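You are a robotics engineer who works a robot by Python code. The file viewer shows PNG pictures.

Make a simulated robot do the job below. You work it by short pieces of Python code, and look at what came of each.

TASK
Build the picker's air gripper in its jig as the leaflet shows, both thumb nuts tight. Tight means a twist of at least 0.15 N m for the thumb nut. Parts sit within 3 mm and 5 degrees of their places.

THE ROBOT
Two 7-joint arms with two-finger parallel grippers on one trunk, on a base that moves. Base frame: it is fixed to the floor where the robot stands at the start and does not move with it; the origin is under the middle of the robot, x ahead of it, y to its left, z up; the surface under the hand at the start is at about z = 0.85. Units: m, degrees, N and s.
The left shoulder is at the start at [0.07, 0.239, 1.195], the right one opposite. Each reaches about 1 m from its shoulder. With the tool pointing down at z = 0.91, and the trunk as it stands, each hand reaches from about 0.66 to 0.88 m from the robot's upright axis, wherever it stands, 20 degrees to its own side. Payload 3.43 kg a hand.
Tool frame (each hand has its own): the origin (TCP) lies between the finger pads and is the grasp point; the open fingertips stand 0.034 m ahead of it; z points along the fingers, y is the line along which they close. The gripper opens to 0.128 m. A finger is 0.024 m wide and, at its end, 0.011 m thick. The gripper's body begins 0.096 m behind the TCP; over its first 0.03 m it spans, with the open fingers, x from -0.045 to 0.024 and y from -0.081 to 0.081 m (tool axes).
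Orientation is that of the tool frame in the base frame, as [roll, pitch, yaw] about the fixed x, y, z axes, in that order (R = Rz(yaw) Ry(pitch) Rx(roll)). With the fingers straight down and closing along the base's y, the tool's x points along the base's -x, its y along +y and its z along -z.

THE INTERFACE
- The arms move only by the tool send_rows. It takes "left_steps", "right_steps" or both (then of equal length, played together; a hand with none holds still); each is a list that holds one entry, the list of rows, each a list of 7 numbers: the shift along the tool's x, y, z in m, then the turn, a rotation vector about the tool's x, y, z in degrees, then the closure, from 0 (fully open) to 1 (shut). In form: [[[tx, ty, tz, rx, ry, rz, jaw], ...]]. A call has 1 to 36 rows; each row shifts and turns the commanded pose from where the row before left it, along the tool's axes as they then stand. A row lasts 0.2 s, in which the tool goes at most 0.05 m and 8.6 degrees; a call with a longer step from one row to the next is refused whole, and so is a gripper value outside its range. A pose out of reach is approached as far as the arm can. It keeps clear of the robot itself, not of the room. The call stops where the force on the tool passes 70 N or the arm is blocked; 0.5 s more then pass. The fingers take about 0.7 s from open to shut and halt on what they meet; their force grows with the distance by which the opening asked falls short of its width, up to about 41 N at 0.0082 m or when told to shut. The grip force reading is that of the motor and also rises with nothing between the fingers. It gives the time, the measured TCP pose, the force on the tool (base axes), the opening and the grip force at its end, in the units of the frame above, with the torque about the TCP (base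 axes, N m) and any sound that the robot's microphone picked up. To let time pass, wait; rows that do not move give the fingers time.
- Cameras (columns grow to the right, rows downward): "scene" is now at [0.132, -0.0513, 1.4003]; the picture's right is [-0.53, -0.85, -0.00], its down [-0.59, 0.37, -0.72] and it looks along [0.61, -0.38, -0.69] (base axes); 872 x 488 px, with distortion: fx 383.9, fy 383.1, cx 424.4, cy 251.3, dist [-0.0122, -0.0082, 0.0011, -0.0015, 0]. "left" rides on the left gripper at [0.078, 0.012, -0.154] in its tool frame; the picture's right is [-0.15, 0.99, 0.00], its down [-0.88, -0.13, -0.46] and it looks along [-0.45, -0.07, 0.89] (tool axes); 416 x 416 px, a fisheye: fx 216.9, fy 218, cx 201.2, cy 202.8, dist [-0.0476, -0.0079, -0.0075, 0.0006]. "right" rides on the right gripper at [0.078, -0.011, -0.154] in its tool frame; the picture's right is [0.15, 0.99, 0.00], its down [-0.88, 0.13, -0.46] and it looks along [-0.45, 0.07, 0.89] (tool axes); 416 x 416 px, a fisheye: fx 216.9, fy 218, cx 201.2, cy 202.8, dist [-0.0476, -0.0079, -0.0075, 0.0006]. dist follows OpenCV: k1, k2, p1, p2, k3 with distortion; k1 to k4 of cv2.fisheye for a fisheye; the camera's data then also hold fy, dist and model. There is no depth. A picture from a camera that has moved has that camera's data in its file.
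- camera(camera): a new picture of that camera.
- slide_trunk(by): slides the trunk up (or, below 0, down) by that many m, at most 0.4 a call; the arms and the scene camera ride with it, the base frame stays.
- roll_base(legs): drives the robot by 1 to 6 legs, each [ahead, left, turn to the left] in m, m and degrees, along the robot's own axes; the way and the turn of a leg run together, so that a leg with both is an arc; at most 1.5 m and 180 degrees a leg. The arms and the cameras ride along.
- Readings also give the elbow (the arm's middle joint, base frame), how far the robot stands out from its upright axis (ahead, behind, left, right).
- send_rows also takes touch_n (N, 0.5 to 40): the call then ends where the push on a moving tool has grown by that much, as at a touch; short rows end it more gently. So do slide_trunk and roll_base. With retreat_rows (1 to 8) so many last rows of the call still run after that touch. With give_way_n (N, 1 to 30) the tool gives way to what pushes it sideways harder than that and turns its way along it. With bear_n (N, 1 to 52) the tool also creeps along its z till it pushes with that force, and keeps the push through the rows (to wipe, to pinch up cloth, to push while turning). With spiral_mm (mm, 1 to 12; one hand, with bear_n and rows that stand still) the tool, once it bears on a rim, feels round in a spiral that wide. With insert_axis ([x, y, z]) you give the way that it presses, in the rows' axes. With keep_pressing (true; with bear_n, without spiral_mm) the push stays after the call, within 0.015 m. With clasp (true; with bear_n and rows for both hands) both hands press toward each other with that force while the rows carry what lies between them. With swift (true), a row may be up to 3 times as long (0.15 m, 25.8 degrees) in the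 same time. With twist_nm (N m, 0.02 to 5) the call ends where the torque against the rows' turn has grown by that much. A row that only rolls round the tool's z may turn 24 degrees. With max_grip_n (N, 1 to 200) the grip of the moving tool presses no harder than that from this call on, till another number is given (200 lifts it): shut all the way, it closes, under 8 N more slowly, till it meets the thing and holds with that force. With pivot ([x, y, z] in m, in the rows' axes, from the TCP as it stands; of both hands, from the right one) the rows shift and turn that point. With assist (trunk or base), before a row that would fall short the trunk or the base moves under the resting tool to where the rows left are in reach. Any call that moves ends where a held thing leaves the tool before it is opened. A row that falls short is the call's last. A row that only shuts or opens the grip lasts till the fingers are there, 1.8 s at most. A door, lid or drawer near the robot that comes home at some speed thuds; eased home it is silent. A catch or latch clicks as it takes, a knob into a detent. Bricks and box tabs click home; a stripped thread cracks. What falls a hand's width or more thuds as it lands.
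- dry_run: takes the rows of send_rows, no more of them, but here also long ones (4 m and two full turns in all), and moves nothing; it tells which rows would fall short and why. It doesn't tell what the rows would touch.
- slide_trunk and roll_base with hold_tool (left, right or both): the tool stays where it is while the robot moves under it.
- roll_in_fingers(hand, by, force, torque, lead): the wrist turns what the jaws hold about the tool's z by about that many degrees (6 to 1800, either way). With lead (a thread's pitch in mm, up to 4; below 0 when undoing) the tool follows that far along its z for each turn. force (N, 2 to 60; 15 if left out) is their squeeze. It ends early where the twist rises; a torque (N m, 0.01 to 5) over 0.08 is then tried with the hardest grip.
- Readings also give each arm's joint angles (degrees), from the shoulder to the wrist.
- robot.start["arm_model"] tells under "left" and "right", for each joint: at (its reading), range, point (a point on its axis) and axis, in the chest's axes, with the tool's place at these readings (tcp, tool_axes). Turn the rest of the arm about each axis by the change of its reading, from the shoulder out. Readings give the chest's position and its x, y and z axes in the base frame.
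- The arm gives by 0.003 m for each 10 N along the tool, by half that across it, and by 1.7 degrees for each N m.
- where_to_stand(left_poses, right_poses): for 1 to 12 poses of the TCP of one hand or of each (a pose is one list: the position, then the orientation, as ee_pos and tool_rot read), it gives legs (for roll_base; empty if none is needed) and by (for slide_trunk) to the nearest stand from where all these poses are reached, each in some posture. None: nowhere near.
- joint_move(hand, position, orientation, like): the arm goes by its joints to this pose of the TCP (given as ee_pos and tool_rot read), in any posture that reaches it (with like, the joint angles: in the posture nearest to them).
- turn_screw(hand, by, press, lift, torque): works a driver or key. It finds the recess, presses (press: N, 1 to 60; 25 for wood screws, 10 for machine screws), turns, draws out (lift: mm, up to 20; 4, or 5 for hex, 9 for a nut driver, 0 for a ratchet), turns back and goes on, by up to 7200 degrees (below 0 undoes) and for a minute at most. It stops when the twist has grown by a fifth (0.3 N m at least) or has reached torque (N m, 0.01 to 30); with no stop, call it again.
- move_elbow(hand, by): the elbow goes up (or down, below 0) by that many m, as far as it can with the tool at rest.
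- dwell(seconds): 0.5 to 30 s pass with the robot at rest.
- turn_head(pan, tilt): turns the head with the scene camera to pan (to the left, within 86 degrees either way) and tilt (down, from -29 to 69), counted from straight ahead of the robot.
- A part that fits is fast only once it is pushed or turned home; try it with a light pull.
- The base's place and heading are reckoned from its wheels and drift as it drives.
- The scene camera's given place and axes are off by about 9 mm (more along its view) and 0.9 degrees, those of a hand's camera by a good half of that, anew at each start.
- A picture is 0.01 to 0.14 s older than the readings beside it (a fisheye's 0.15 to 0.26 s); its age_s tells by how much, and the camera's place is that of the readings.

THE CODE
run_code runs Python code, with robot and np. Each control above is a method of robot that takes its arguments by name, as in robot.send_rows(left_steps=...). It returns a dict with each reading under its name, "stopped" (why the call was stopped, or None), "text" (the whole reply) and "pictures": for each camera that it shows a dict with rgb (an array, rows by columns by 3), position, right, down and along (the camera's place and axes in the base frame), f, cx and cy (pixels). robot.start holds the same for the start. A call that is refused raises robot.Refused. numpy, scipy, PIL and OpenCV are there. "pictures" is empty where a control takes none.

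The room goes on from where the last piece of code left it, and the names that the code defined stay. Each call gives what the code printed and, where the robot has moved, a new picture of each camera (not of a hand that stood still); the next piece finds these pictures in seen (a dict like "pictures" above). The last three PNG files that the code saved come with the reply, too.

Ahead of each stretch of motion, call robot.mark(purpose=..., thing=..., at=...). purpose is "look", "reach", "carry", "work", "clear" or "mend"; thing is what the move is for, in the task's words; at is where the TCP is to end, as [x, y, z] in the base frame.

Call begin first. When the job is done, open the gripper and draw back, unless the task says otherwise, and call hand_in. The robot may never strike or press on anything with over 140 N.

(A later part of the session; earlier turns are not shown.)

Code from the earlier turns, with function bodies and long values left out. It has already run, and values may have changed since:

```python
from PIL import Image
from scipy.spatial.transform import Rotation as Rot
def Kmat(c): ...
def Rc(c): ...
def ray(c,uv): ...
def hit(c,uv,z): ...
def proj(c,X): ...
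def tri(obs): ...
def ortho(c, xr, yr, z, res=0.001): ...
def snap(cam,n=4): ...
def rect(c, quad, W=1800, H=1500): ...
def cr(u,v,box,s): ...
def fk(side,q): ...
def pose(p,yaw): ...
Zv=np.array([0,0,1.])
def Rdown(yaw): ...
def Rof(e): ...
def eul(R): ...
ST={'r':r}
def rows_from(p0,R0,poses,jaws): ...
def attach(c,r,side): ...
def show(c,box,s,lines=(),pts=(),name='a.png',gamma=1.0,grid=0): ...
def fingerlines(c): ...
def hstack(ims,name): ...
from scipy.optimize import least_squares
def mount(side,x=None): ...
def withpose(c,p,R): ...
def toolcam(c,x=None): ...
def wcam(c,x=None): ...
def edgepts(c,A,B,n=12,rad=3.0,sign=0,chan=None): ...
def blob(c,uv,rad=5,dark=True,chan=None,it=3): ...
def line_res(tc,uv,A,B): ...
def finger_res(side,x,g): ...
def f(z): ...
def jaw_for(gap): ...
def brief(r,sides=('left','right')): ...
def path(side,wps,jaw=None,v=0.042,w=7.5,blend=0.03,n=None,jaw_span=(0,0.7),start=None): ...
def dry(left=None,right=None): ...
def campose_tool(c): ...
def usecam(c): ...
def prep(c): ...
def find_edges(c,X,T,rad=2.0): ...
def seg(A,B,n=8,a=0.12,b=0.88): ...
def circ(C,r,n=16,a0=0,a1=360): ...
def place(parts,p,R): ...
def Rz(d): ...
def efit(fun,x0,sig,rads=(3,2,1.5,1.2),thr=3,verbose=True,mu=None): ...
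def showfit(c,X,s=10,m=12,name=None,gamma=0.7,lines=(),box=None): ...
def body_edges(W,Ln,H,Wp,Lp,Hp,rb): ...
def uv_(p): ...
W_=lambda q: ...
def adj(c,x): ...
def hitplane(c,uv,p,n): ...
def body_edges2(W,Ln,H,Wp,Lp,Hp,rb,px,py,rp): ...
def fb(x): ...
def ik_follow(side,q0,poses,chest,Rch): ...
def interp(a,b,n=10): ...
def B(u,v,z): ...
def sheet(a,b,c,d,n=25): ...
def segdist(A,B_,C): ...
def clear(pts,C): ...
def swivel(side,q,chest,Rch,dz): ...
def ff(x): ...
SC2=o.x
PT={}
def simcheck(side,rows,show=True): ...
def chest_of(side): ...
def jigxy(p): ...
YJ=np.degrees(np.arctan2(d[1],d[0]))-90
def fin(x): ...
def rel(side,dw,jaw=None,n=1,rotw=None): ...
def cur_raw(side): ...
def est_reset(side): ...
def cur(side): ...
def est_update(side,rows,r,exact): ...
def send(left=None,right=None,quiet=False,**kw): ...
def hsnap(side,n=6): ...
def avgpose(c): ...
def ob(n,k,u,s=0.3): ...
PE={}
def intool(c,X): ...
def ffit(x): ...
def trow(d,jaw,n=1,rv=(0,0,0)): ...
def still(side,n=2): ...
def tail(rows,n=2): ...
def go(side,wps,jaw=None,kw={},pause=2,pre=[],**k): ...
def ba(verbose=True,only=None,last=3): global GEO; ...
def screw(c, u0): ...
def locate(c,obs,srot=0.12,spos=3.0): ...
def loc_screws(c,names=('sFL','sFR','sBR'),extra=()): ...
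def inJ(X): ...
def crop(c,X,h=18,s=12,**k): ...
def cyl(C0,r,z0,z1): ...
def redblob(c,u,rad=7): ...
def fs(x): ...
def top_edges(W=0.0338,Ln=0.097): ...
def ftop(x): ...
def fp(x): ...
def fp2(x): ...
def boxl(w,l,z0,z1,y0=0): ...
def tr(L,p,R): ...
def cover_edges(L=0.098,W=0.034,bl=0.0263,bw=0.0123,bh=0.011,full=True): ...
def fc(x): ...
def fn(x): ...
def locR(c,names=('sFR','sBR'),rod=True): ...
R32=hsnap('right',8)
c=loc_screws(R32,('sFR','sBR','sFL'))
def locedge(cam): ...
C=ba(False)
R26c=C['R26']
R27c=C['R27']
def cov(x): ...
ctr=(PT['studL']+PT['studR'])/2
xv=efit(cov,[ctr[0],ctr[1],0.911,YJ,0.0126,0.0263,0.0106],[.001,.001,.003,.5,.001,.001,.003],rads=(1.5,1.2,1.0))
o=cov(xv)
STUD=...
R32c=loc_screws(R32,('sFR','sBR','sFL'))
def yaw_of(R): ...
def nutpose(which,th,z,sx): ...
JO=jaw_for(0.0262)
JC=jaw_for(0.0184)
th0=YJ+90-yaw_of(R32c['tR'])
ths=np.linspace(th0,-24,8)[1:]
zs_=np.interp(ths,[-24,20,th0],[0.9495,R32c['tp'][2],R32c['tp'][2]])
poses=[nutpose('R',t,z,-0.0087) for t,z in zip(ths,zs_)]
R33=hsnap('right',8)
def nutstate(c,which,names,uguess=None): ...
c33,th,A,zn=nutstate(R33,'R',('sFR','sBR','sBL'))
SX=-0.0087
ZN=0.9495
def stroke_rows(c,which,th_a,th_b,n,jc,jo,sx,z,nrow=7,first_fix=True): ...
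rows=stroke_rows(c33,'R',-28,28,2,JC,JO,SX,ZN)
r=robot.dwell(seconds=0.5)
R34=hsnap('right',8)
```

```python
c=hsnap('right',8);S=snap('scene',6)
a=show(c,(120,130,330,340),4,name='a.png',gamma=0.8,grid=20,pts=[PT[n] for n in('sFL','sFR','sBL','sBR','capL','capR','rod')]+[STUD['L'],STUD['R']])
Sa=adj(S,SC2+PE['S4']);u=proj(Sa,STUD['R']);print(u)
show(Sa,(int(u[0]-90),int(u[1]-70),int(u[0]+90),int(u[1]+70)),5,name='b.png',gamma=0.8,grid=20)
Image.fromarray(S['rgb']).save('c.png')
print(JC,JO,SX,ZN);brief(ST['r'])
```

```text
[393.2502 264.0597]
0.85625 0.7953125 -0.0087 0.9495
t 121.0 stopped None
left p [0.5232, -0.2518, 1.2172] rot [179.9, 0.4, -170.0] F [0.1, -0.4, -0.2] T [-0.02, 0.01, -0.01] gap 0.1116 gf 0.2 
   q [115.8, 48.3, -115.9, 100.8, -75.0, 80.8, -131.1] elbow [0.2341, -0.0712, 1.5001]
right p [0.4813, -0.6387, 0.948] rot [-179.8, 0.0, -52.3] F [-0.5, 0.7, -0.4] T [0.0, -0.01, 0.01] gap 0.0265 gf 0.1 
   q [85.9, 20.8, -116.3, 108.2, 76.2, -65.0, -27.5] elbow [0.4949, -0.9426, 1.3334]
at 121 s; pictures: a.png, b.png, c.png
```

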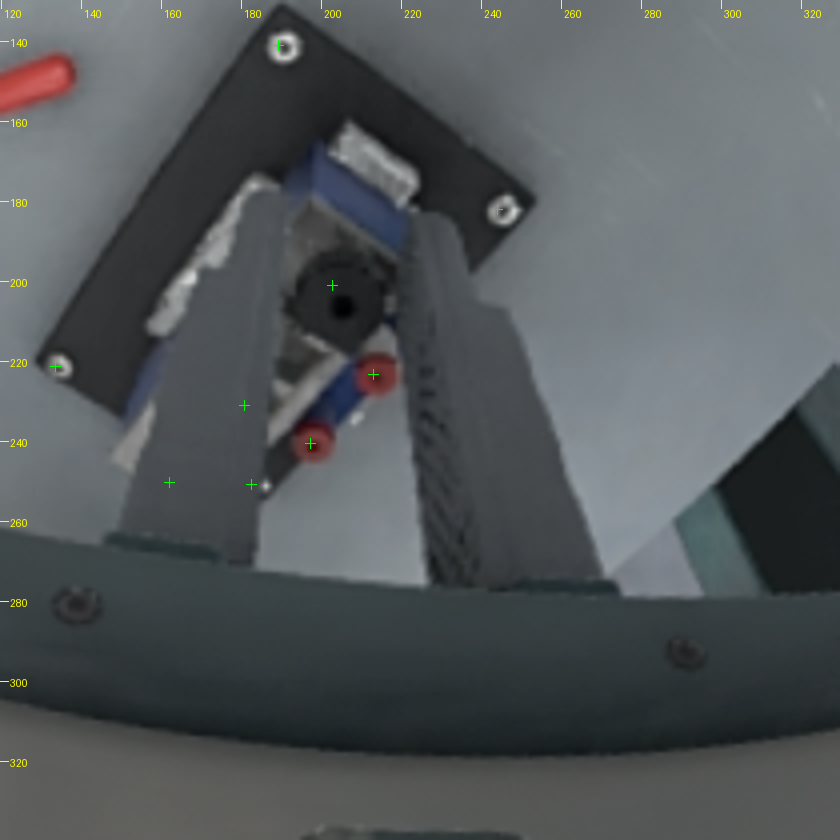

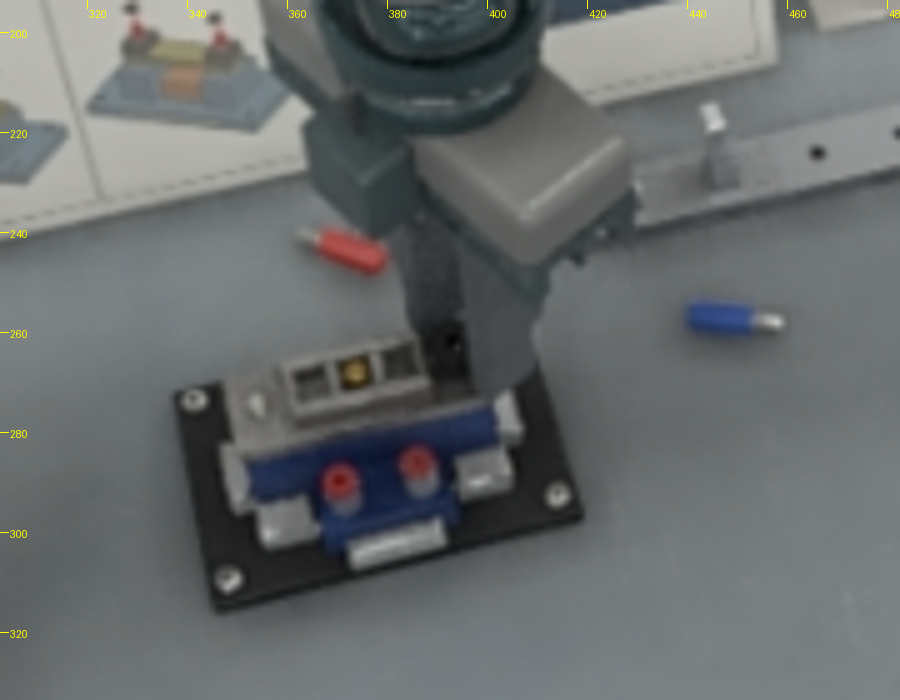

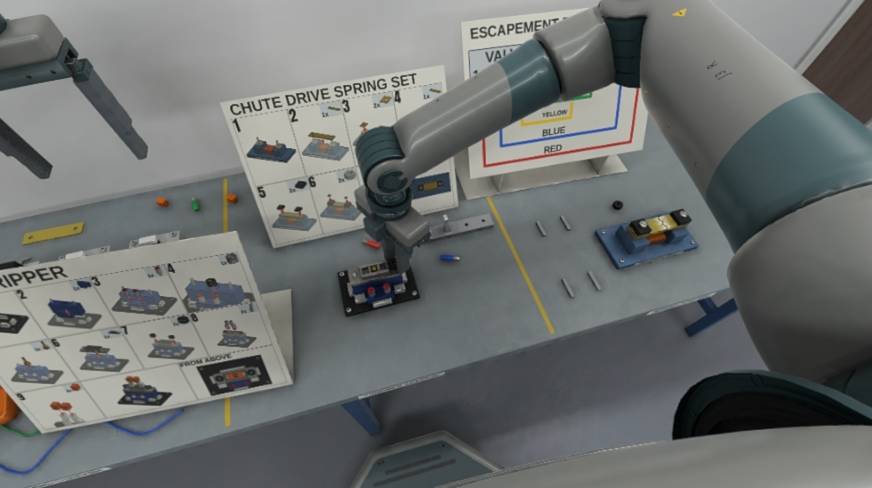

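```python
def locN(c,names=('sFL','sFR','sBR'),caps=('capL','capR')):
    c=wcam(c)
    ex=[(PT[n],blob(c,proj(c,PT[n])+[1,0],7,False,(1,-.5,-.5)),.5) for n in caps]
    return loc_screws(c,names,extra=ex)
def nutz(c,which,ug=None):
    A=intool(c,STUD[which])
    u=blob(c,proj(c,STUD[which]+[0,0,0.007]) if ug is None else ug,4.5)
    o=least_squares(lambda h:proj(c,STUD[which]+[0,0,h[0]])-u,[0.008])
    th=YJ+90-yaw_of(c['tR'])
    print('   theta %.1f tool z %.4f stud in tool'%(th,c['tp'][2]),A,'hole px',np.round(u,1),'nut top z %.4f'%(0.919+o.x[0]),'res',np.round(o.fun,2))
    return 0.919+o.x[0]
R35=c;c35=locN(c);nutz(c35,'R')
for nm in ['R31','R32','R33','R34']:
    if nm in globals():
        try:
            x=locN(globals()[nm]);print(nm);nutz(x,'R')
        except Exception as e: print(nm,e)
ims=[crop(c35,STUD['R']+[0,0,0.005],h=22,s=14,gamma=0.5)]
if 'R33' in globals(): ims.append(crop(locN(R33),STUD['R']+[0,0,0.005],h=22,s=14,gamma=0.5))
hstack(ims,'a.png')
```

```text
locate: shift [ 1.4  0.8 -0.5] rot [-0.02 -0.04 -0.07] res [[-4.6, -6.5], [0.0, 0.0], [-0.0, 0.0], [0.7, 0.8], [0.7, 0.2]]
   theta -27.9 tool z 0.9480 stud in tool [-0.0084  0.0003  0.029 ] hole px [205.3 206.3] nut top z 0.9289 res [-0.8   0.01]
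   locate: shift [ 0.2  0.3 -0.4] rot [ 0.03 -0.   -4.62] res [[-0.3, 0.5], [0.2, 0.1], [-0.1, -0.2], [0.0, -0.5], [0.1, -0.2]]
R31
   theta 40.0 tool z 0.9573 stud in tool [-0.0091 -0.0003  0.0382] hole px [203.9 202.8] nut top z 0.9302 res [-0.17  0.  ]
   locate: shift [ 0.5 -0.3 -0.4] rot [-0.03  0.01  0.01] res [[0.1, -0.2], [0.1, 0.0], [-0.0, -0.0], [-1.1, 0.3], [0.1, 0.3]]
R32
   theta 35.4 tool z 0.9574 stud in tool [-0.0093 -0.0002  0.0384] hole px [203.9 202.8] nut top z 0.9299 res [-0.17  0.  ]
   locate: shift [1.5 0.7 0.6] rot [ 0.06 -0.03  0.05] res [[-0.0, 0.1], [-0.3, -0.0], [-0.0, -0.0], [0.9, 0.1], [2.0, -0.3]]
R33
   theta -24.1 tool z 0.9501 stud in tool [-0.0076  0.0019  0.0311] hole px [206.3 205.7] nut top z 0.9307 res [ 0.02 -0.  ]
   locate: shift [ 1.3  0.8 -0.6] rot [-0.02 -0.04 -0.07] res [[-3.5, -6.8], [-0.0, 0.0], [-0.0, 0.0], [0.7, 0.8], [0.6, 0.2]]
R34
   theta -27.9 tool z 0.9479 stud in tool [-0.0084  0.0003  0.0289] hole px [205.3 206.3] nut top z 0.9289 res [-0.8   0.01]
   locate: shift [1.5 0.7 0.6] rot [ 0.06 -0.03  0.05] res [[-0.0, 0.1], [-0.3, -0.0], [-0.0, -0.0], [0.9, 0.1], [2.0, -0.3]]
at 121 s; pictures: a.png
```

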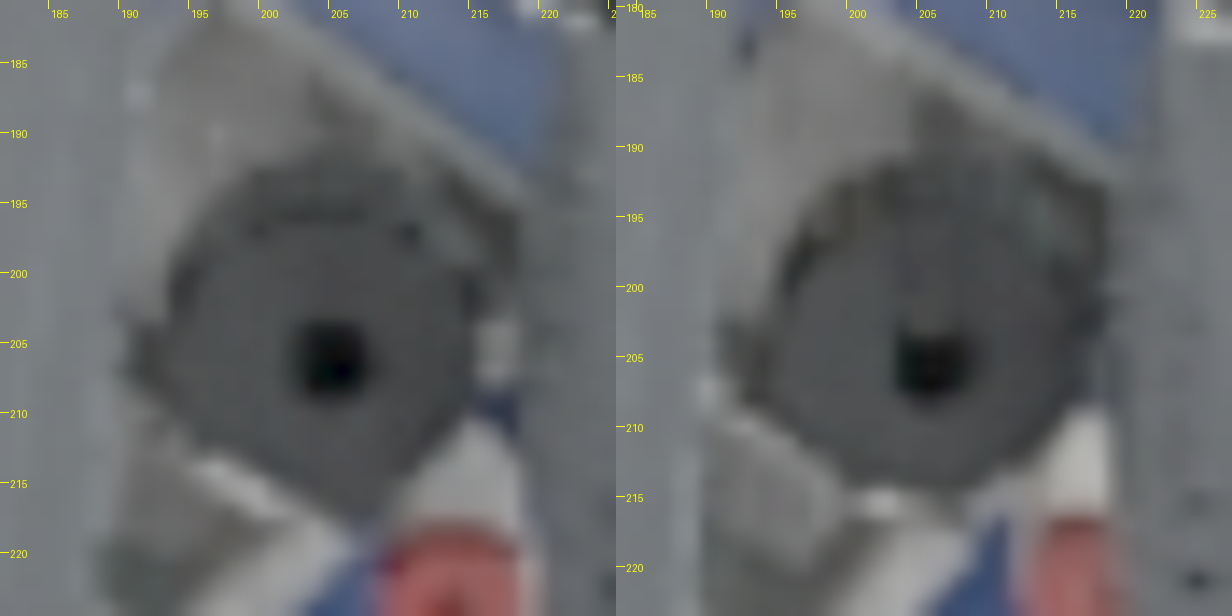

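```python
for n in('sFL','sFR','sBL','sBR'):print(n,uv_(PT[n]),np.round(proj(c35,PT[n]),1))
c35=locN(R35,names=('sBL','sFR','sBR'));nutz(c35,'R')
def strokes(c,which,sx,n,z=None,ta=-28,tb=28,nr=4,jc=None,jo=None,from_a=False):
    z=ZN if z is None else z;jc=JC if jc is None else jc;jo=JO if jo is None else jo
    th0=YJ+90-yaw_of(c['tR']);P_=[];J_=[]
    def add(t,j):P_.append(nutpose(which,t,z,sx));J_.append(j)
    for k in range(n):
        if k==0 and from_a: add(ta,jo)
        else:
            for t in np.linspace(th0 if k==0 else tb,ta,nr+1)[1:]:add(t,jo)
            add(ta,jo)
        add(ta,jc)
        for t in np.linspace(ta,tb,nr+1)[1:]:add(t,jc)
        add(tb,jc);add(tb,jo)
    rows=rows_from(c['tp'],c['tR'],P_,J_)
    return [[0.0 if abs(x)<1e-9 else x for x in w] for w in rows]
rows=strokes(c35,'R',SX,3,from_a=True)
print(len(rows));print(np.round(np.array(rows)[:14]*[1000,1000,1000,1,1,1,1],2))
```

```text
sFL [ 0.3297 -0.5951  0.8626] [183.8 251.3]
sFR [ 0.3312 -0.7266  0.862 ] [245.5 182.3]
sBL [ 0.4116 -0.5941  0.8625] [134.5 221.7]
sBR [ 0.413  -0.7258  0.8623] [190.6 141.4]
   locate: shift [ 0.7  1.1 -2.5] rot [-0.06  0.02  0.01] res [[1.2, -1.2], [-0.1, 0.2], [-0.5, -0.2], [0.2, 1.4], [0.3, 0.7]]
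   theta -28.0 tool z 0.9460 stud in tool [-0.0078 -0.0002  0.027 ] hole px [205.3 206.3] nut top z 0.9282 res [-1.27  0.02]
32
[[  0.93  -0.2   -3.5    0.02  -0.08   0.     0.8 ]
 [  0.     0.     0.     0.     0.     0.     0.86]
 [ -0.26   2.1    0.     0.     0.    14.     0.86]
 [ -0.26   2.1    0.     0.     0.    14.     0.86]
 [ -0.26   2.1    0.     0.     0.    14.     0.86]
 [ -0.26   2.1    0.     0.     0.    14.     0.86]
 [  0.     0.     0.     0.     0.     0.     0.86]
 [  0.     0.     0.     0.     0.     0.     0.8 ]
 [ -0.26  -2.1    0.     0.     0.   -14.     0.8 ]
 [ -0.26  -2.1    0.     0.     0.   -14.     0.8 ]
 [ -0.26  -2.1    0.     0.     0.   -14.     0.8 ]
 [ -0.26  -2.1    0.     0.     0.   -14.     0.8 ]
 [  0.     0.     0.     0.     0.     0.     0.8 ]
 [  0.     0.     0.     0.     0.     0.     0.86]]
at 121 s; pictures: none, as the robot has not moved
```

```python
c35=locN(R35,names=('sFR','sBR'));nutz(c35,'R')
rows=strokes(c35,'R',SX,3,from_a=True,z=0.949)
print(np.round(np.array(rows)[0]*[1000,1000,1000,1,1,1,1],2))
robot.mark(purpose='work',thing='first thumb nut',at=[float(x) for x in nutpose('R',28,0.949,SX)[0]])
r=send(right=rows,swift=True,twist_nm=0.12)
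R36=hsnap('right',8)
show(R36,(120,130,330,340),4,name='a.png',gamma=0.8,grid=20,pts=[PT[n] for n in('sFL','sFR','sBL','sBR','capL','capR','rod')]+[STUD['L'],STUD['R']]);
```

```text
locate: shift [1.3 0.6 0.2] rot [ 0.02 -0.02  0.03] res [[-0.2, -0.0], [-0.0, -0.0], [0.5, 0.5], [0.4, -0.1]]
   theta -28.0 tool z 0.9487 stud in tool [-0.0085  0.0002  0.0297] hole px [205.3 206.3] nut top z 0.9294 res [-0.97  0.01]
[ 0.18  0.17 -0.31 -0.06 -0.03  0.03  0.8 ]
t 129.3 stopped None
right p [0.4716, -0.6388, 0.9487] rot [-179.9, 0.3, -108.0] F [0.3, 0.6, -0.6] T [-0.04, 0.04, 0.0] gap 0.0257 gf 0.1 
   q [80.9, 22.6, -110.7, 109.3, 72.7, -70.3, 28.1] elbow [0.4897, -0.9545, 1.3077]
  >> right joints allow a turn about the tool's z of: [150.0, -200.0]
   reading-expected mm [-0.   2.5 -0.1] deg [ 0.16 -0.23  0.16]
   est right [ 0.3673 -0.7059  0.9488] [-179.9784    0.0307 -108.1171]
at 129 s; pictures: scene, right, a.png
```

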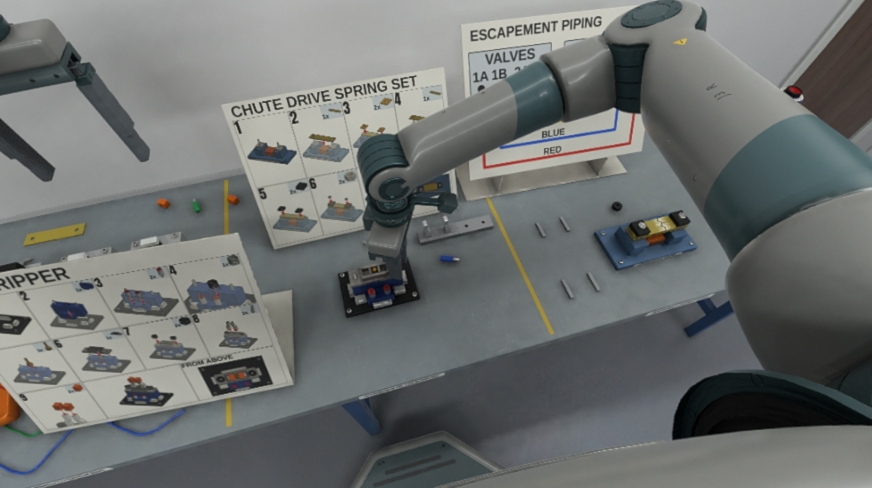

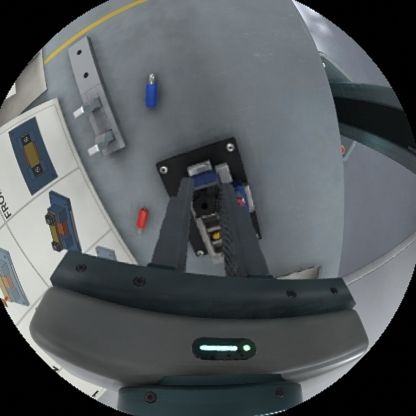

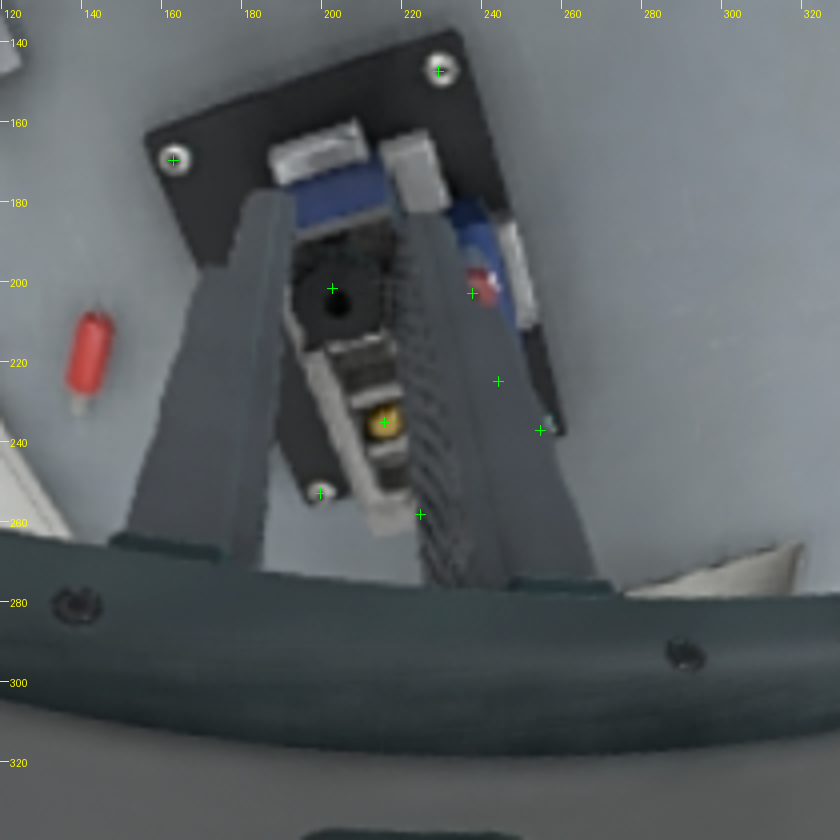

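```python
c36=locR(R36,names=('sFR','sBR','sBL'));nutz(c36,'R')
c36=locR(R36,names=('sFR','sBR'));nutz(c36,'R')
def nutc(c,z,which='R',r=0.0107):
    C=np.r_[STUD[which][:2],z];return [circ(C,r,32,0,359.9)[0]]
hstack([crop(c36,STUD['R']+[0,0,0.005],h=22,s=14,gamma=0.5),crop(c36,STUD['R']+[0,0,0.005],h=22,s=14,gamma=0.5,lines=nutc(c36,0.927))],'a.png')
S=snap('scene',8);Sa=adj(S,SC2+PE['S4']);u=proj(Sa,STUD['R'])
show(Sa,(int(u[0]-45),int(u[1]-35),int(u[0]+45),int(u[1]+35)),10,name='b.png',gamma=0.6,grid=10);
```

```text
locate: shift [ 0.7  0.5 -0.7] rot [ 0.02 -0.03  0.03] res [[-0.1, 0.1], [-0.1, -0.1], [0.1, 0.1], [0.2, -0.2]]
   theta 28.0 tool z 0.9481 stud in tool [-0.0085 -0.0008  0.0292] hole px [204.  205.6] nut top z 0.9279 res [-0.79  0.  ]
   locate: shift [ 0.8  0.6 -0.9] rot [-0.   -0.02  0.01] res [[-0.0, 0.1], [-0.1, -0.0], [0.3, -0.1]]
   theta 28.0 tool z 0.9479 stud in tool [-0.0084 -0.0008  0.0289] hole px [204.  205.6] nut top z 0.9277 res [-0.75  0.  ]
at 129 s; pictures: a.png, b.png
```

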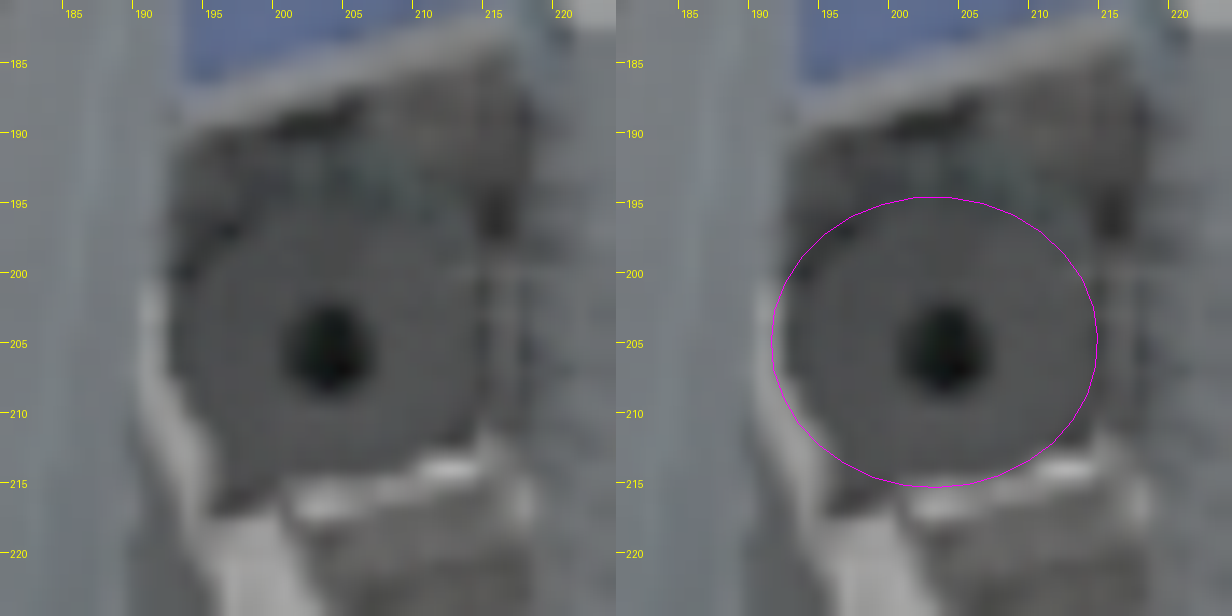

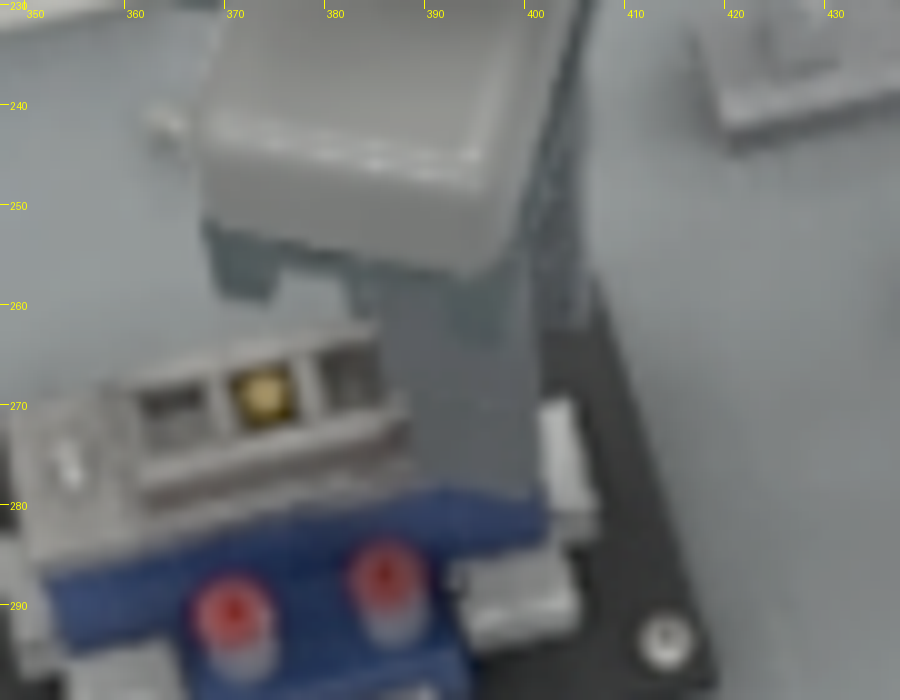

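```python
def batch(c,which,sx,z,n=3,tw=0.12,names=('sFR','sBR','sBL')):
    rows=strokes(c,which,sx,n,z=z)
    r=send(right=rows,swift=True,twist_nm=tw,quiet=True);print('t',r['time'],'stopped',r['stopped'],'F',r['right_force'],'T',r['right_ft_torque'],'gap',r['right_finger_gap'])
    if r['stopped']: print(r['text']);return None,r
    return hsnap('right',6),r
c36=locR(R36,names=('sFR','sBR','sBL'))
c=c36
for k in range(2):
    P,r=batch(c,'R',SX,0.949)
    if P is None:break
    c=locR(P,names=('sFR','sBR','sBL'));zt=nutz(c,'R');R37=P;c37=c
hstack([crop(c,STUD['R']+[0,0,0.005],h=22,s=14,gamma=0.5),crop(c36,STUD['R']+[0,0,0.005],h=22,s=14,gamma=0.5)],'a.png')
```

```text
locate: shift [ 0.7  0.5 -0.7] rot [ 0.02 -0.03  0.03] res [[-0.1, 0.1], [-0.1, -0.1], [0.1, 0.1], [0.2, -0.2]]
   reading-expected mm [ 0.8  2.7 -0.4] deg [ 0.18 -0.2   0.07]
   est right [ 0.3682 -0.7058  0.9496] [-179.9913    0.0354 -108.1319]
t 138.0 stopped None F [-0.4, 0.1, 0.0] T [0.05, -0.03, 0.0] gap 0.0265
   locate: shift [ 1.   1.3 -1. ] rot [-0.   -0.05  0.07] res [[-0.1, -0.1], [-0.1, 0.2], [-0.0, -0.0], [0.5, -0.2]]
   theta 27.9 tool z 0.9486 stud in tool [-0.0072 -0.0002  0.0296] hole px [204.2 204.3] nut top z 0.9280 res [-0.07  0.  ]
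   reading-expected mm [ 0.7  2.5 -0.4] deg [-0.03  0.02  0.19]
   est right [ 0.3678 -0.7066  0.9499] [ 179.9521   -0.029  -108.1439]
t 146.6 stopped None F [0.0, 0.7, 0.1] T [-0.02, 0.01, 0.02] gap 0.0259
   locate: shift [ 0.6  1.5 -0.2] rot [-0.03 -0.02  0.01] res [[-0.0, -0.0], [-0.0, 0.1], [-0.1, -0.1], [0.3, 0.2]]
   theta 28.0 tool z 0.9497 stud in tool [-0.0081 -0.0006  0.0307] hole px [204.2 203.8] nut top z 0.9264 res [-0.64  0.01]
at 147 s; pictures: scene, a.png
```

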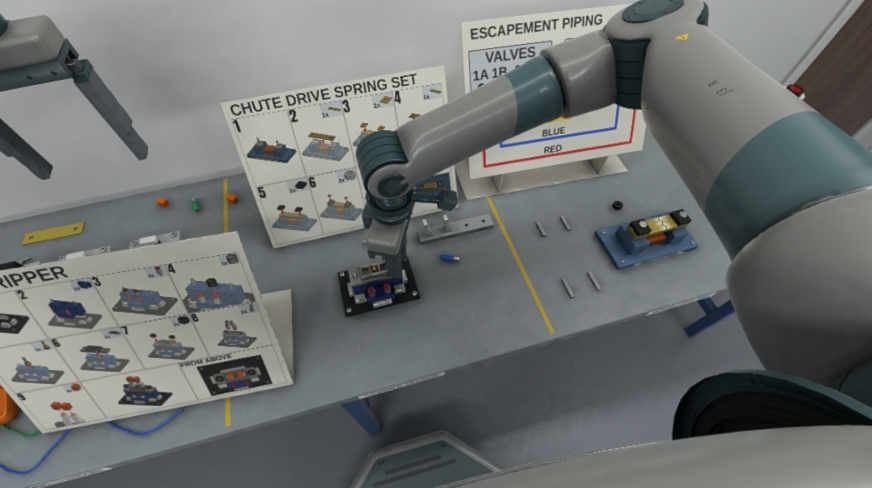

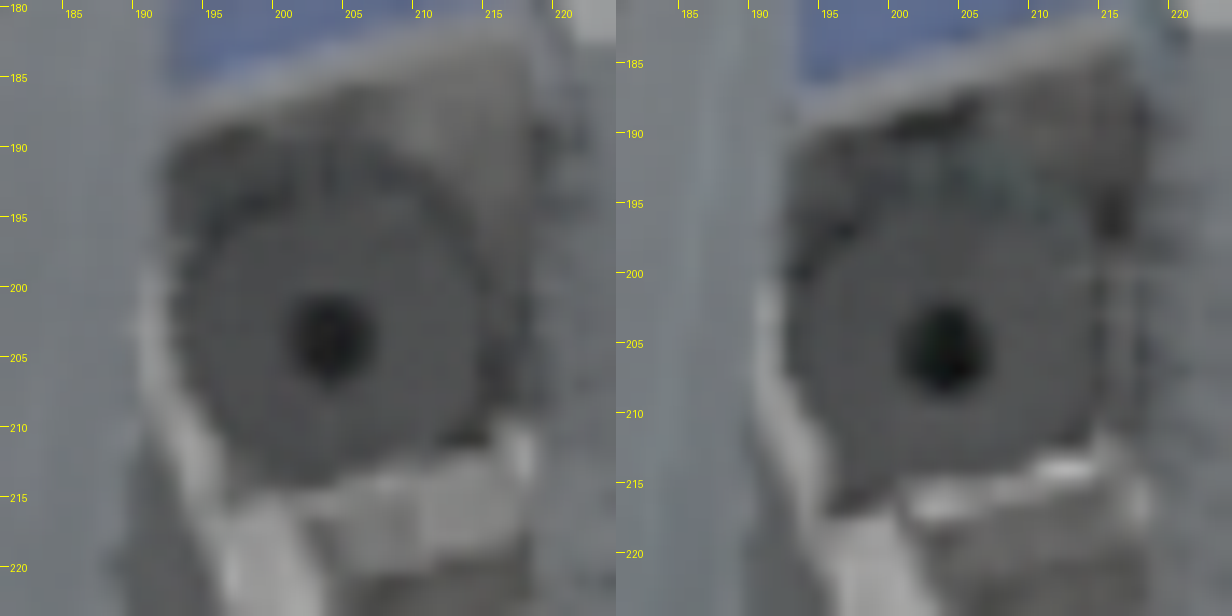

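```python
for k in range(4):
    P,r=batch(c,'R',SX,0.949)
    if P is None:break
    c=locR(P,names=('sFR','sBR','sBL'));zt=nutz(c,'R');R38=P;c38=c
hstack([crop(c,STUD['R']+[0,0,0.005],h=22,s=14,gamma=0.5),crop(c37,STUD['R']+[0,0,0.005],h=22,s=14,gamma=0.5)],'a.png')
```

```text
reading-expected mm [ 0.4  3.4 -0.1] deg [-0.18 -0.01  0.13]
   est right [ 0.3681 -0.7065  0.9491] [ 179.9939   -0.0168 -108.0937]
t 154.8 stopped None F [1.1, -1.1, -0.4] T [0.0, -0.01, 0.0] gap 0.0266
   locate: shift [ 0.1  1.6 -0. ] rot [-0.   -0.04  0.  ] res [[0.0, 0.0], [-0.1, 0.1], [-0.1, -0.0], [0.5, -0.3]]
   theta 28.0 tool z 0.9491 stud in tool [-0.008  -0.0008  0.0301] hole px [204.3 205.4] nut top z 0.9292 res [-0.96  0.01]
   reading-expected mm [ 0.   3.4 -0. ] deg [-0.07 -0.21  0.04]
   est right [ 0.3686 -0.7067  0.949 ] [-179.9845   -0.0082 -108.116 ]
t 163.2 stopped None F [0.0, -0.3, -1.4] T [0.0, 0.0, 0.02] gap 0.026
   locate: shift [ 0.2  1.8 -0.7] rot [-0.07 -0.02 -0.07] res [[0.2, 0.0], [-0.1, 0.1], [-0.9, -2.6], [0.9, 0.1]]
   theta 28.1 tool z 0.9483 stud in tool [-0.0077 -0.0003  0.0293] hole px [204.2 205.3] nut top z 0.9288 res [-0.31  0.  ]
   reading-expected mm [-0.2  3.5 -0.8] deg [-0.21 -0.04 -0.32]
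   est right [ 0.3684 -0.7069  0.9495] [ 179.9866    0.0142 -108.1331]
t 172.0 stopped None F [0.2, -0.1, 0.0] T [0.02, 0.02, 0.0] gap 0.0267
   locate: shift [ 0.   1.4 -0. ] rot [ 0.   -0.02 -0.08] res [[0.0, 0.3], [-0.1, -0.2], [-0.1, 0.0], [0.5, -0.1]]
   theta 28.1 tool z 0.9495 stud in tool [-0.0084 -0.0004  0.0305] hole px [203.7 205.3] nut top z 0.9286 res [-0.01  0.  ]
   reading-expected mm [ 0.4  2.4 -0.1] deg [-0.04  0.08  0.07]
   est right [ 0.3688 -0.7067  0.949 ] [ 179.9694   -0.0273 -108.0259]
t 180.1 stopped None F [0.3, 0.4, 0.7] T [0.02, 0.0, 0.01] gap 0.026
   locate: shift [ 0.1  1.  -0.3] rot [ 0.01 -0.06  1.94] res [[-0.2, 0.0], [-0.2, 0.1], [0.3, 0.1], [1.2, -0.4]]
   theta 26.0 tool z 0.9487 stud in tool [-0.0085 -0.0002  0.0297] hole px [204.2 205.8] nut top z 0.9286 res [-0.29  0.  ]
at 180 s; pictures: scene, a.png
```

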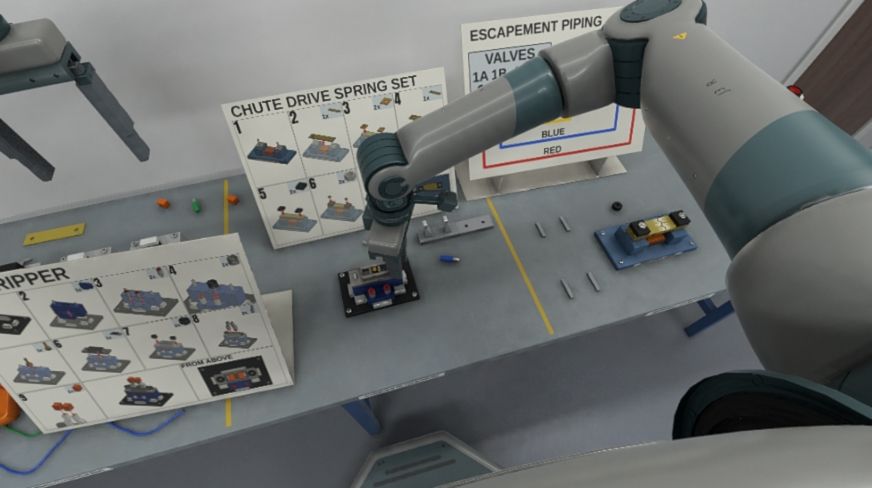

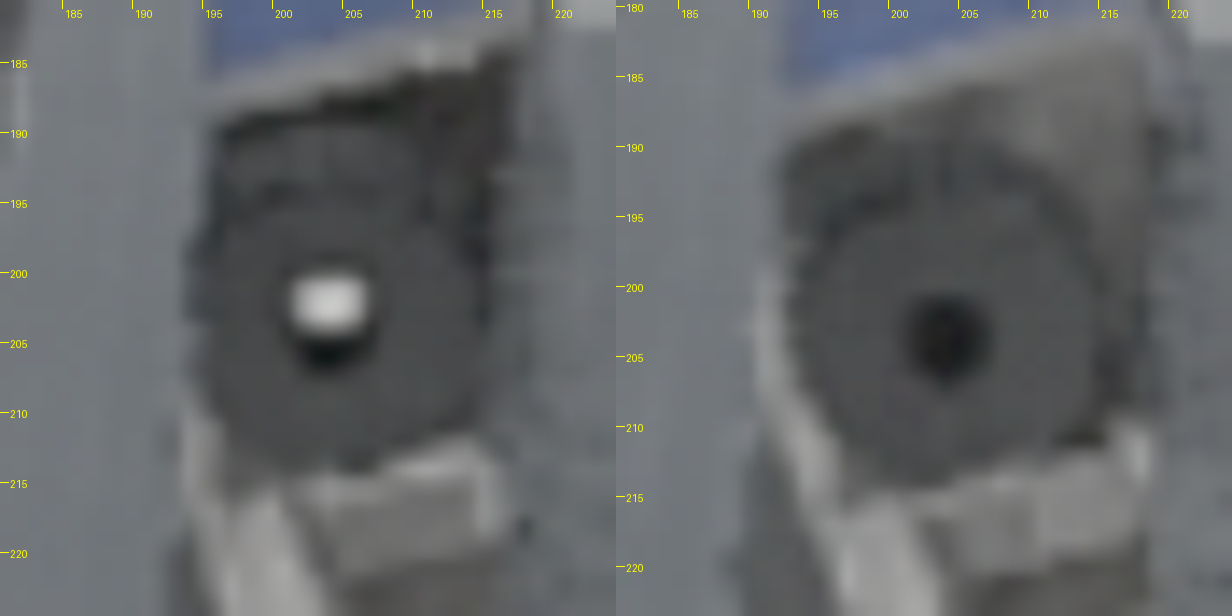

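```python
R39=hsnap('right',8);c39=locR(R39,names=('sFR','sBR','sBL'));nutz(c39,'R')
def hc(z,r,which='R'):return circ(np.r_[STUD[which][:2],z],r,32,0,359.9)[0]
hstack([crop(c39,STUD['R']+[0,0,0.003],h=20,s=15,gamma=0.5),crop(c39,STUD['R']+[0,0,0.003],h=20,s=15,gamma=0.5,lines=[hc(0.923,0.003),hc(0.923,0.0105),(hc(0.919,0.0025),(0,255,0))])],'a.png')
```

```text
locate: shift [ 0.1  1.  -0.3] rot [ 0.01 -0.06  1.95] res [[-0.2, 0.0], [-0.2, 0.1], [0.3, 0.1], [1.2, -0.4]]
   theta 26.0 tool z 0.9487 stud in tool [-0.0085 -0.0002  0.0297] hole px [204.2 205.8] nut top z 0.9286 res [-0.28  0.  ]
at 180 s; pictures: a.png
```

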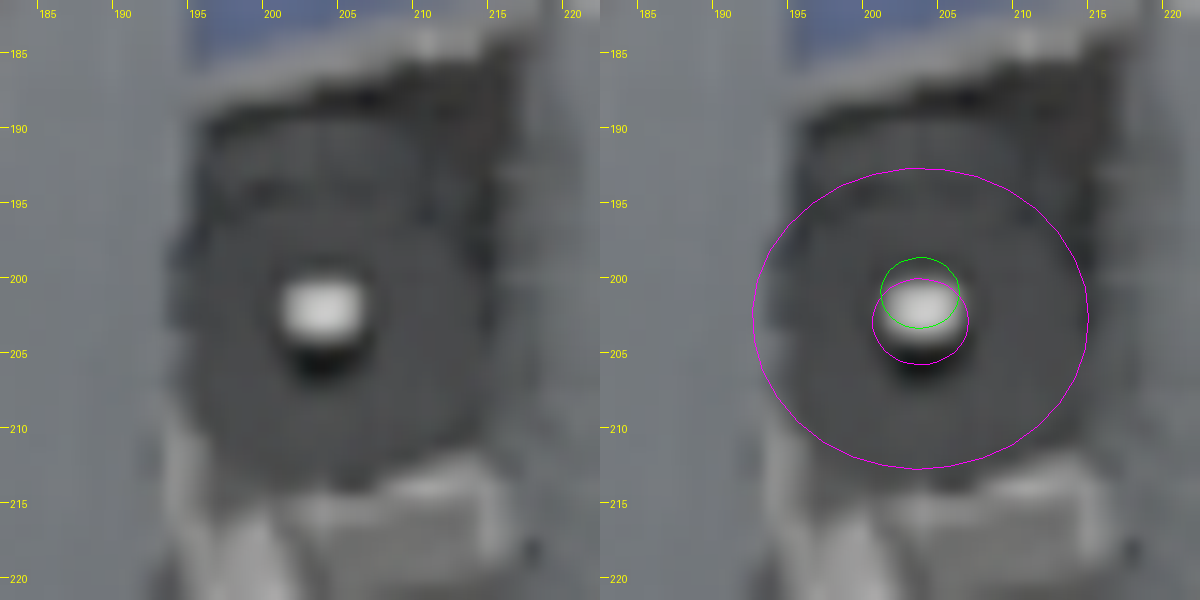

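```python
def nominal(which,th,z,sx):
    p,R=nutpose(which,th,z,sx);return dict(tp=p,tR=R)
for k in range(2):
    P,r=batch(nominal('R',28,0.949,SX),'R',SX,0.949)
    if P is None:break
    c=locR(P,names=('sFR','sBR','sBL'));nutz(c,'R');R40=P;c40=c
    hstack([crop(c,STUD['R']+[0,0,0.003],h=20,s=15,gamma=0.5),crop(c,STUD['R']+[0,0,0.003],h=20,s=15,gamma=0.5,lines=[hc(0.922,0.003),hc(0.922,0.0105),(hc(0.919,0.0025),(0,255,0))])],'ab'[k]+'.png')
```

```text
reading-expected mm [0.2 3.  0.5] deg [-0.02 -0.05 -0.14]
   est right [ 0.3688 -0.706   0.9491] [ 179.9831   -0.0244 -108.0621]
t 188.8 stopped None F [-0.5, -0.9, -0.5] T [-0.01, 0.05, -0.01] gap 0.0264
   locate: shift [0.3 1.  0. ] rot [-0.   -0.04  0.01] res [[0.0, -0.0], [-0.1, 0.1], [-0.1, -0.0], [0.4, -0.2]]
   theta 27.9 tool z 0.9491 stud in tool [-0.0077 -0.      0.0301] hole px [205.3 204.8] nut top z 0.9284 res [-1.04  0.02]
   reading-expected mm [ 0.3  1.9 -0.4] deg [ 0.17  0.24 -0.15]
   est right [ 0.3689 -0.7055  0.949 ] [ 179.9089   -0.0148 -108.0983]
t 196.9 stopped None F [0.5, -3.1, 1.5] T [-0.08, -0.04, 0.06] gap 0.0255
   locate: shift [ 0.7  1.1 -0.4] rot [ 0.   -0.01 -0.01] res [[0.1, 0.1], [-0.1, 0.1], [-0.0, -0.0], [0.0, -0.2]]
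   theta 28.0 tool z 0.9486 stud in tool [-0.007   0.0001  0.0296] hole px [205.7 204.2] nut top z 0.9283 res [-1.26  0.03]
at 197 s; pictures: scene, a.png, b.png
```

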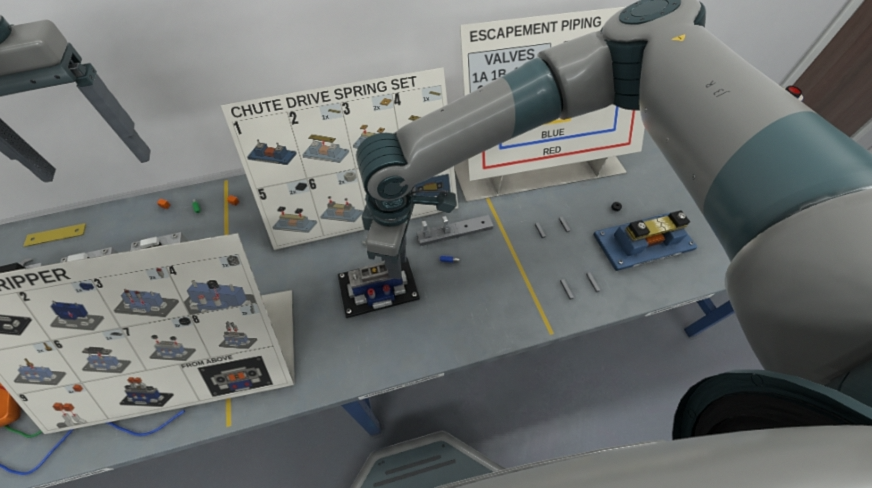

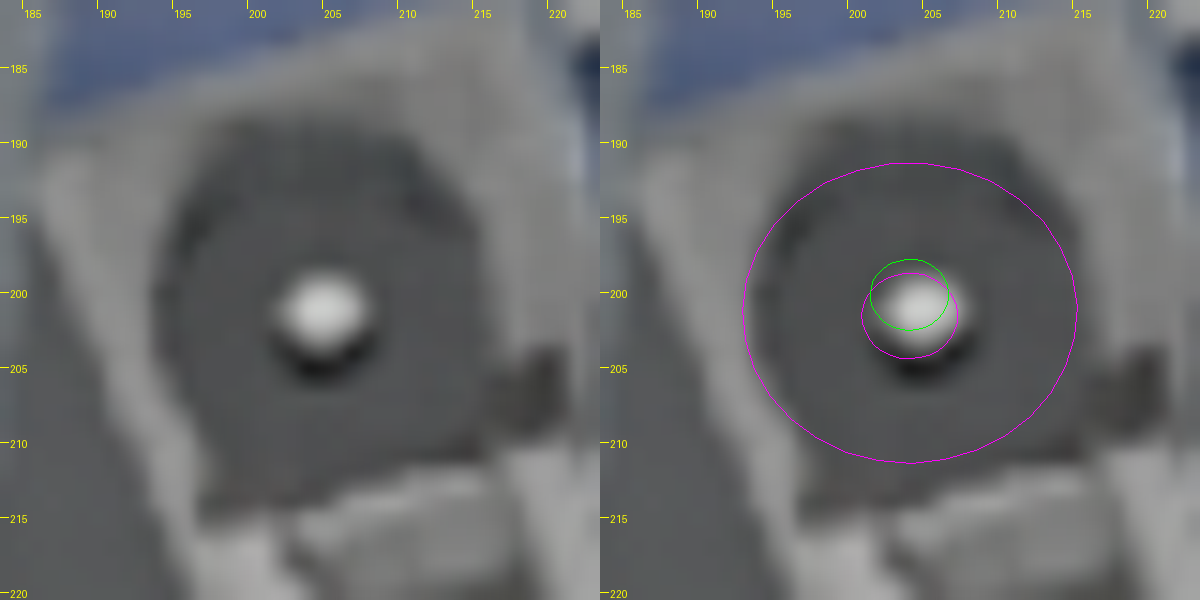

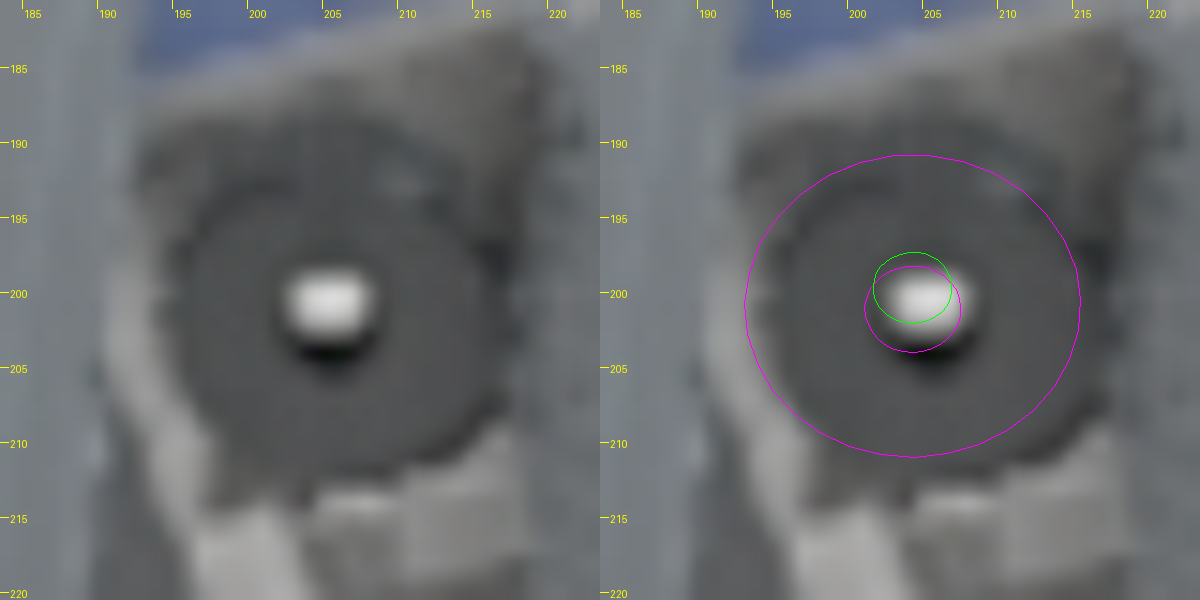

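```python
def slow_stroke(c,which,sx,z,tw,jc,ta=-26,tb=26,nr=7):
    th0=YJ+90-yaw_of(c['tR']);P_=[];J_=[]
    def add(t,j):P_.append(nutpose(which,t,z,sx));J_.append(j)
    nb=max(2,int(np.ceil(abs(th0-ta)/8.3)))
    for t in np.linspace(th0,ta,nb+1)[1:]:add(t,JO)
    add(ta,JO);add(ta,jc)
    for t in np.linspace(ta,tb,nr+1)[1:]:add(t,jc)
    add(tb,jc);add(tb,jc)
    rows=rows_from(c['tp'],c['tR'],P_,J_);rows=[[0.0 if abs(x)<1e-9 else x for x in w] for w in rows]
    r=send(right=rows,twist_nm=tw);return r
def nuttorque(r,sx):
    R=Rot.from_euler('xyz',r['right_tool_rot'],degrees=True).as_matrix();d=R@np.array([sx,0,0.03])
    T=np.array(r['right_ft_torque'])-np.cross(d,r['right_force']);print('   torque about the nut',np.round(T,3),'F',r['right_force']);return T[2]
r=slow_stroke(c40,'R',SX,0.949,0.15,jaw_for(0.016));nuttorque(r,SX)
R41=hsnap('right',6);c41=locR(R41,names=('sFR','sBR','sBL'));nutz(c41,'R')
hstack([crop(c41,STUD['R']+[0,0,0.003],h=20,s=15,gamma=0.5),crop(c41,STUD['R']+[0,0,0.003],h=20,s=15,gamma=0.5,lines=[hc(0.922,0.003),hc(0.922,0.0105),(hc(0.919,0.0025),(0,255,0))])],'a.png')
```

```text
t 201.7 stopped None
right p [0.472, -0.6388, 0.949] rot [179.8, 0.1, -105.8] F [-1.0, -0.2, 0.0] T [-0.01, -0.03, 0.17] gap 0.0203 gf 19.8 
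   q [82.8, 22.2, -112.0, 109.6, 74.4, -69.2, 26.0] elbow [0.4922, -0.9528, 1.3154]
  >> right joints allow a turn about the tool's z of: [150.0, -200.0]
   reading-expected mm [-0.1  3.4 -0.5] deg [0.13 0.11 0.33]
   est right [ 0.3682 -0.7063  0.9492] [ 179.9528    0.0122 -106.0282]
   torque about the nut [-0.004 -0.06   0.162] F [-1.0, -0.2, 0.0]
   locate: shift [ 0.2  1.7 -1. ] rot [-0.01 -0.04  0.29] res [[-0.1, -0.0], [-0.1, 0.1], [0.2, -0.0], [0.3, -0.1]]
   theta 25.6 tool z 0.9483 stud in tool [-0.0076 -0.0011  0.0293] hole px [204.2 204.8] nut top z 0.9283 res [-1.15  0.01]
at 202 s; pictures: scene, right, a.png
```

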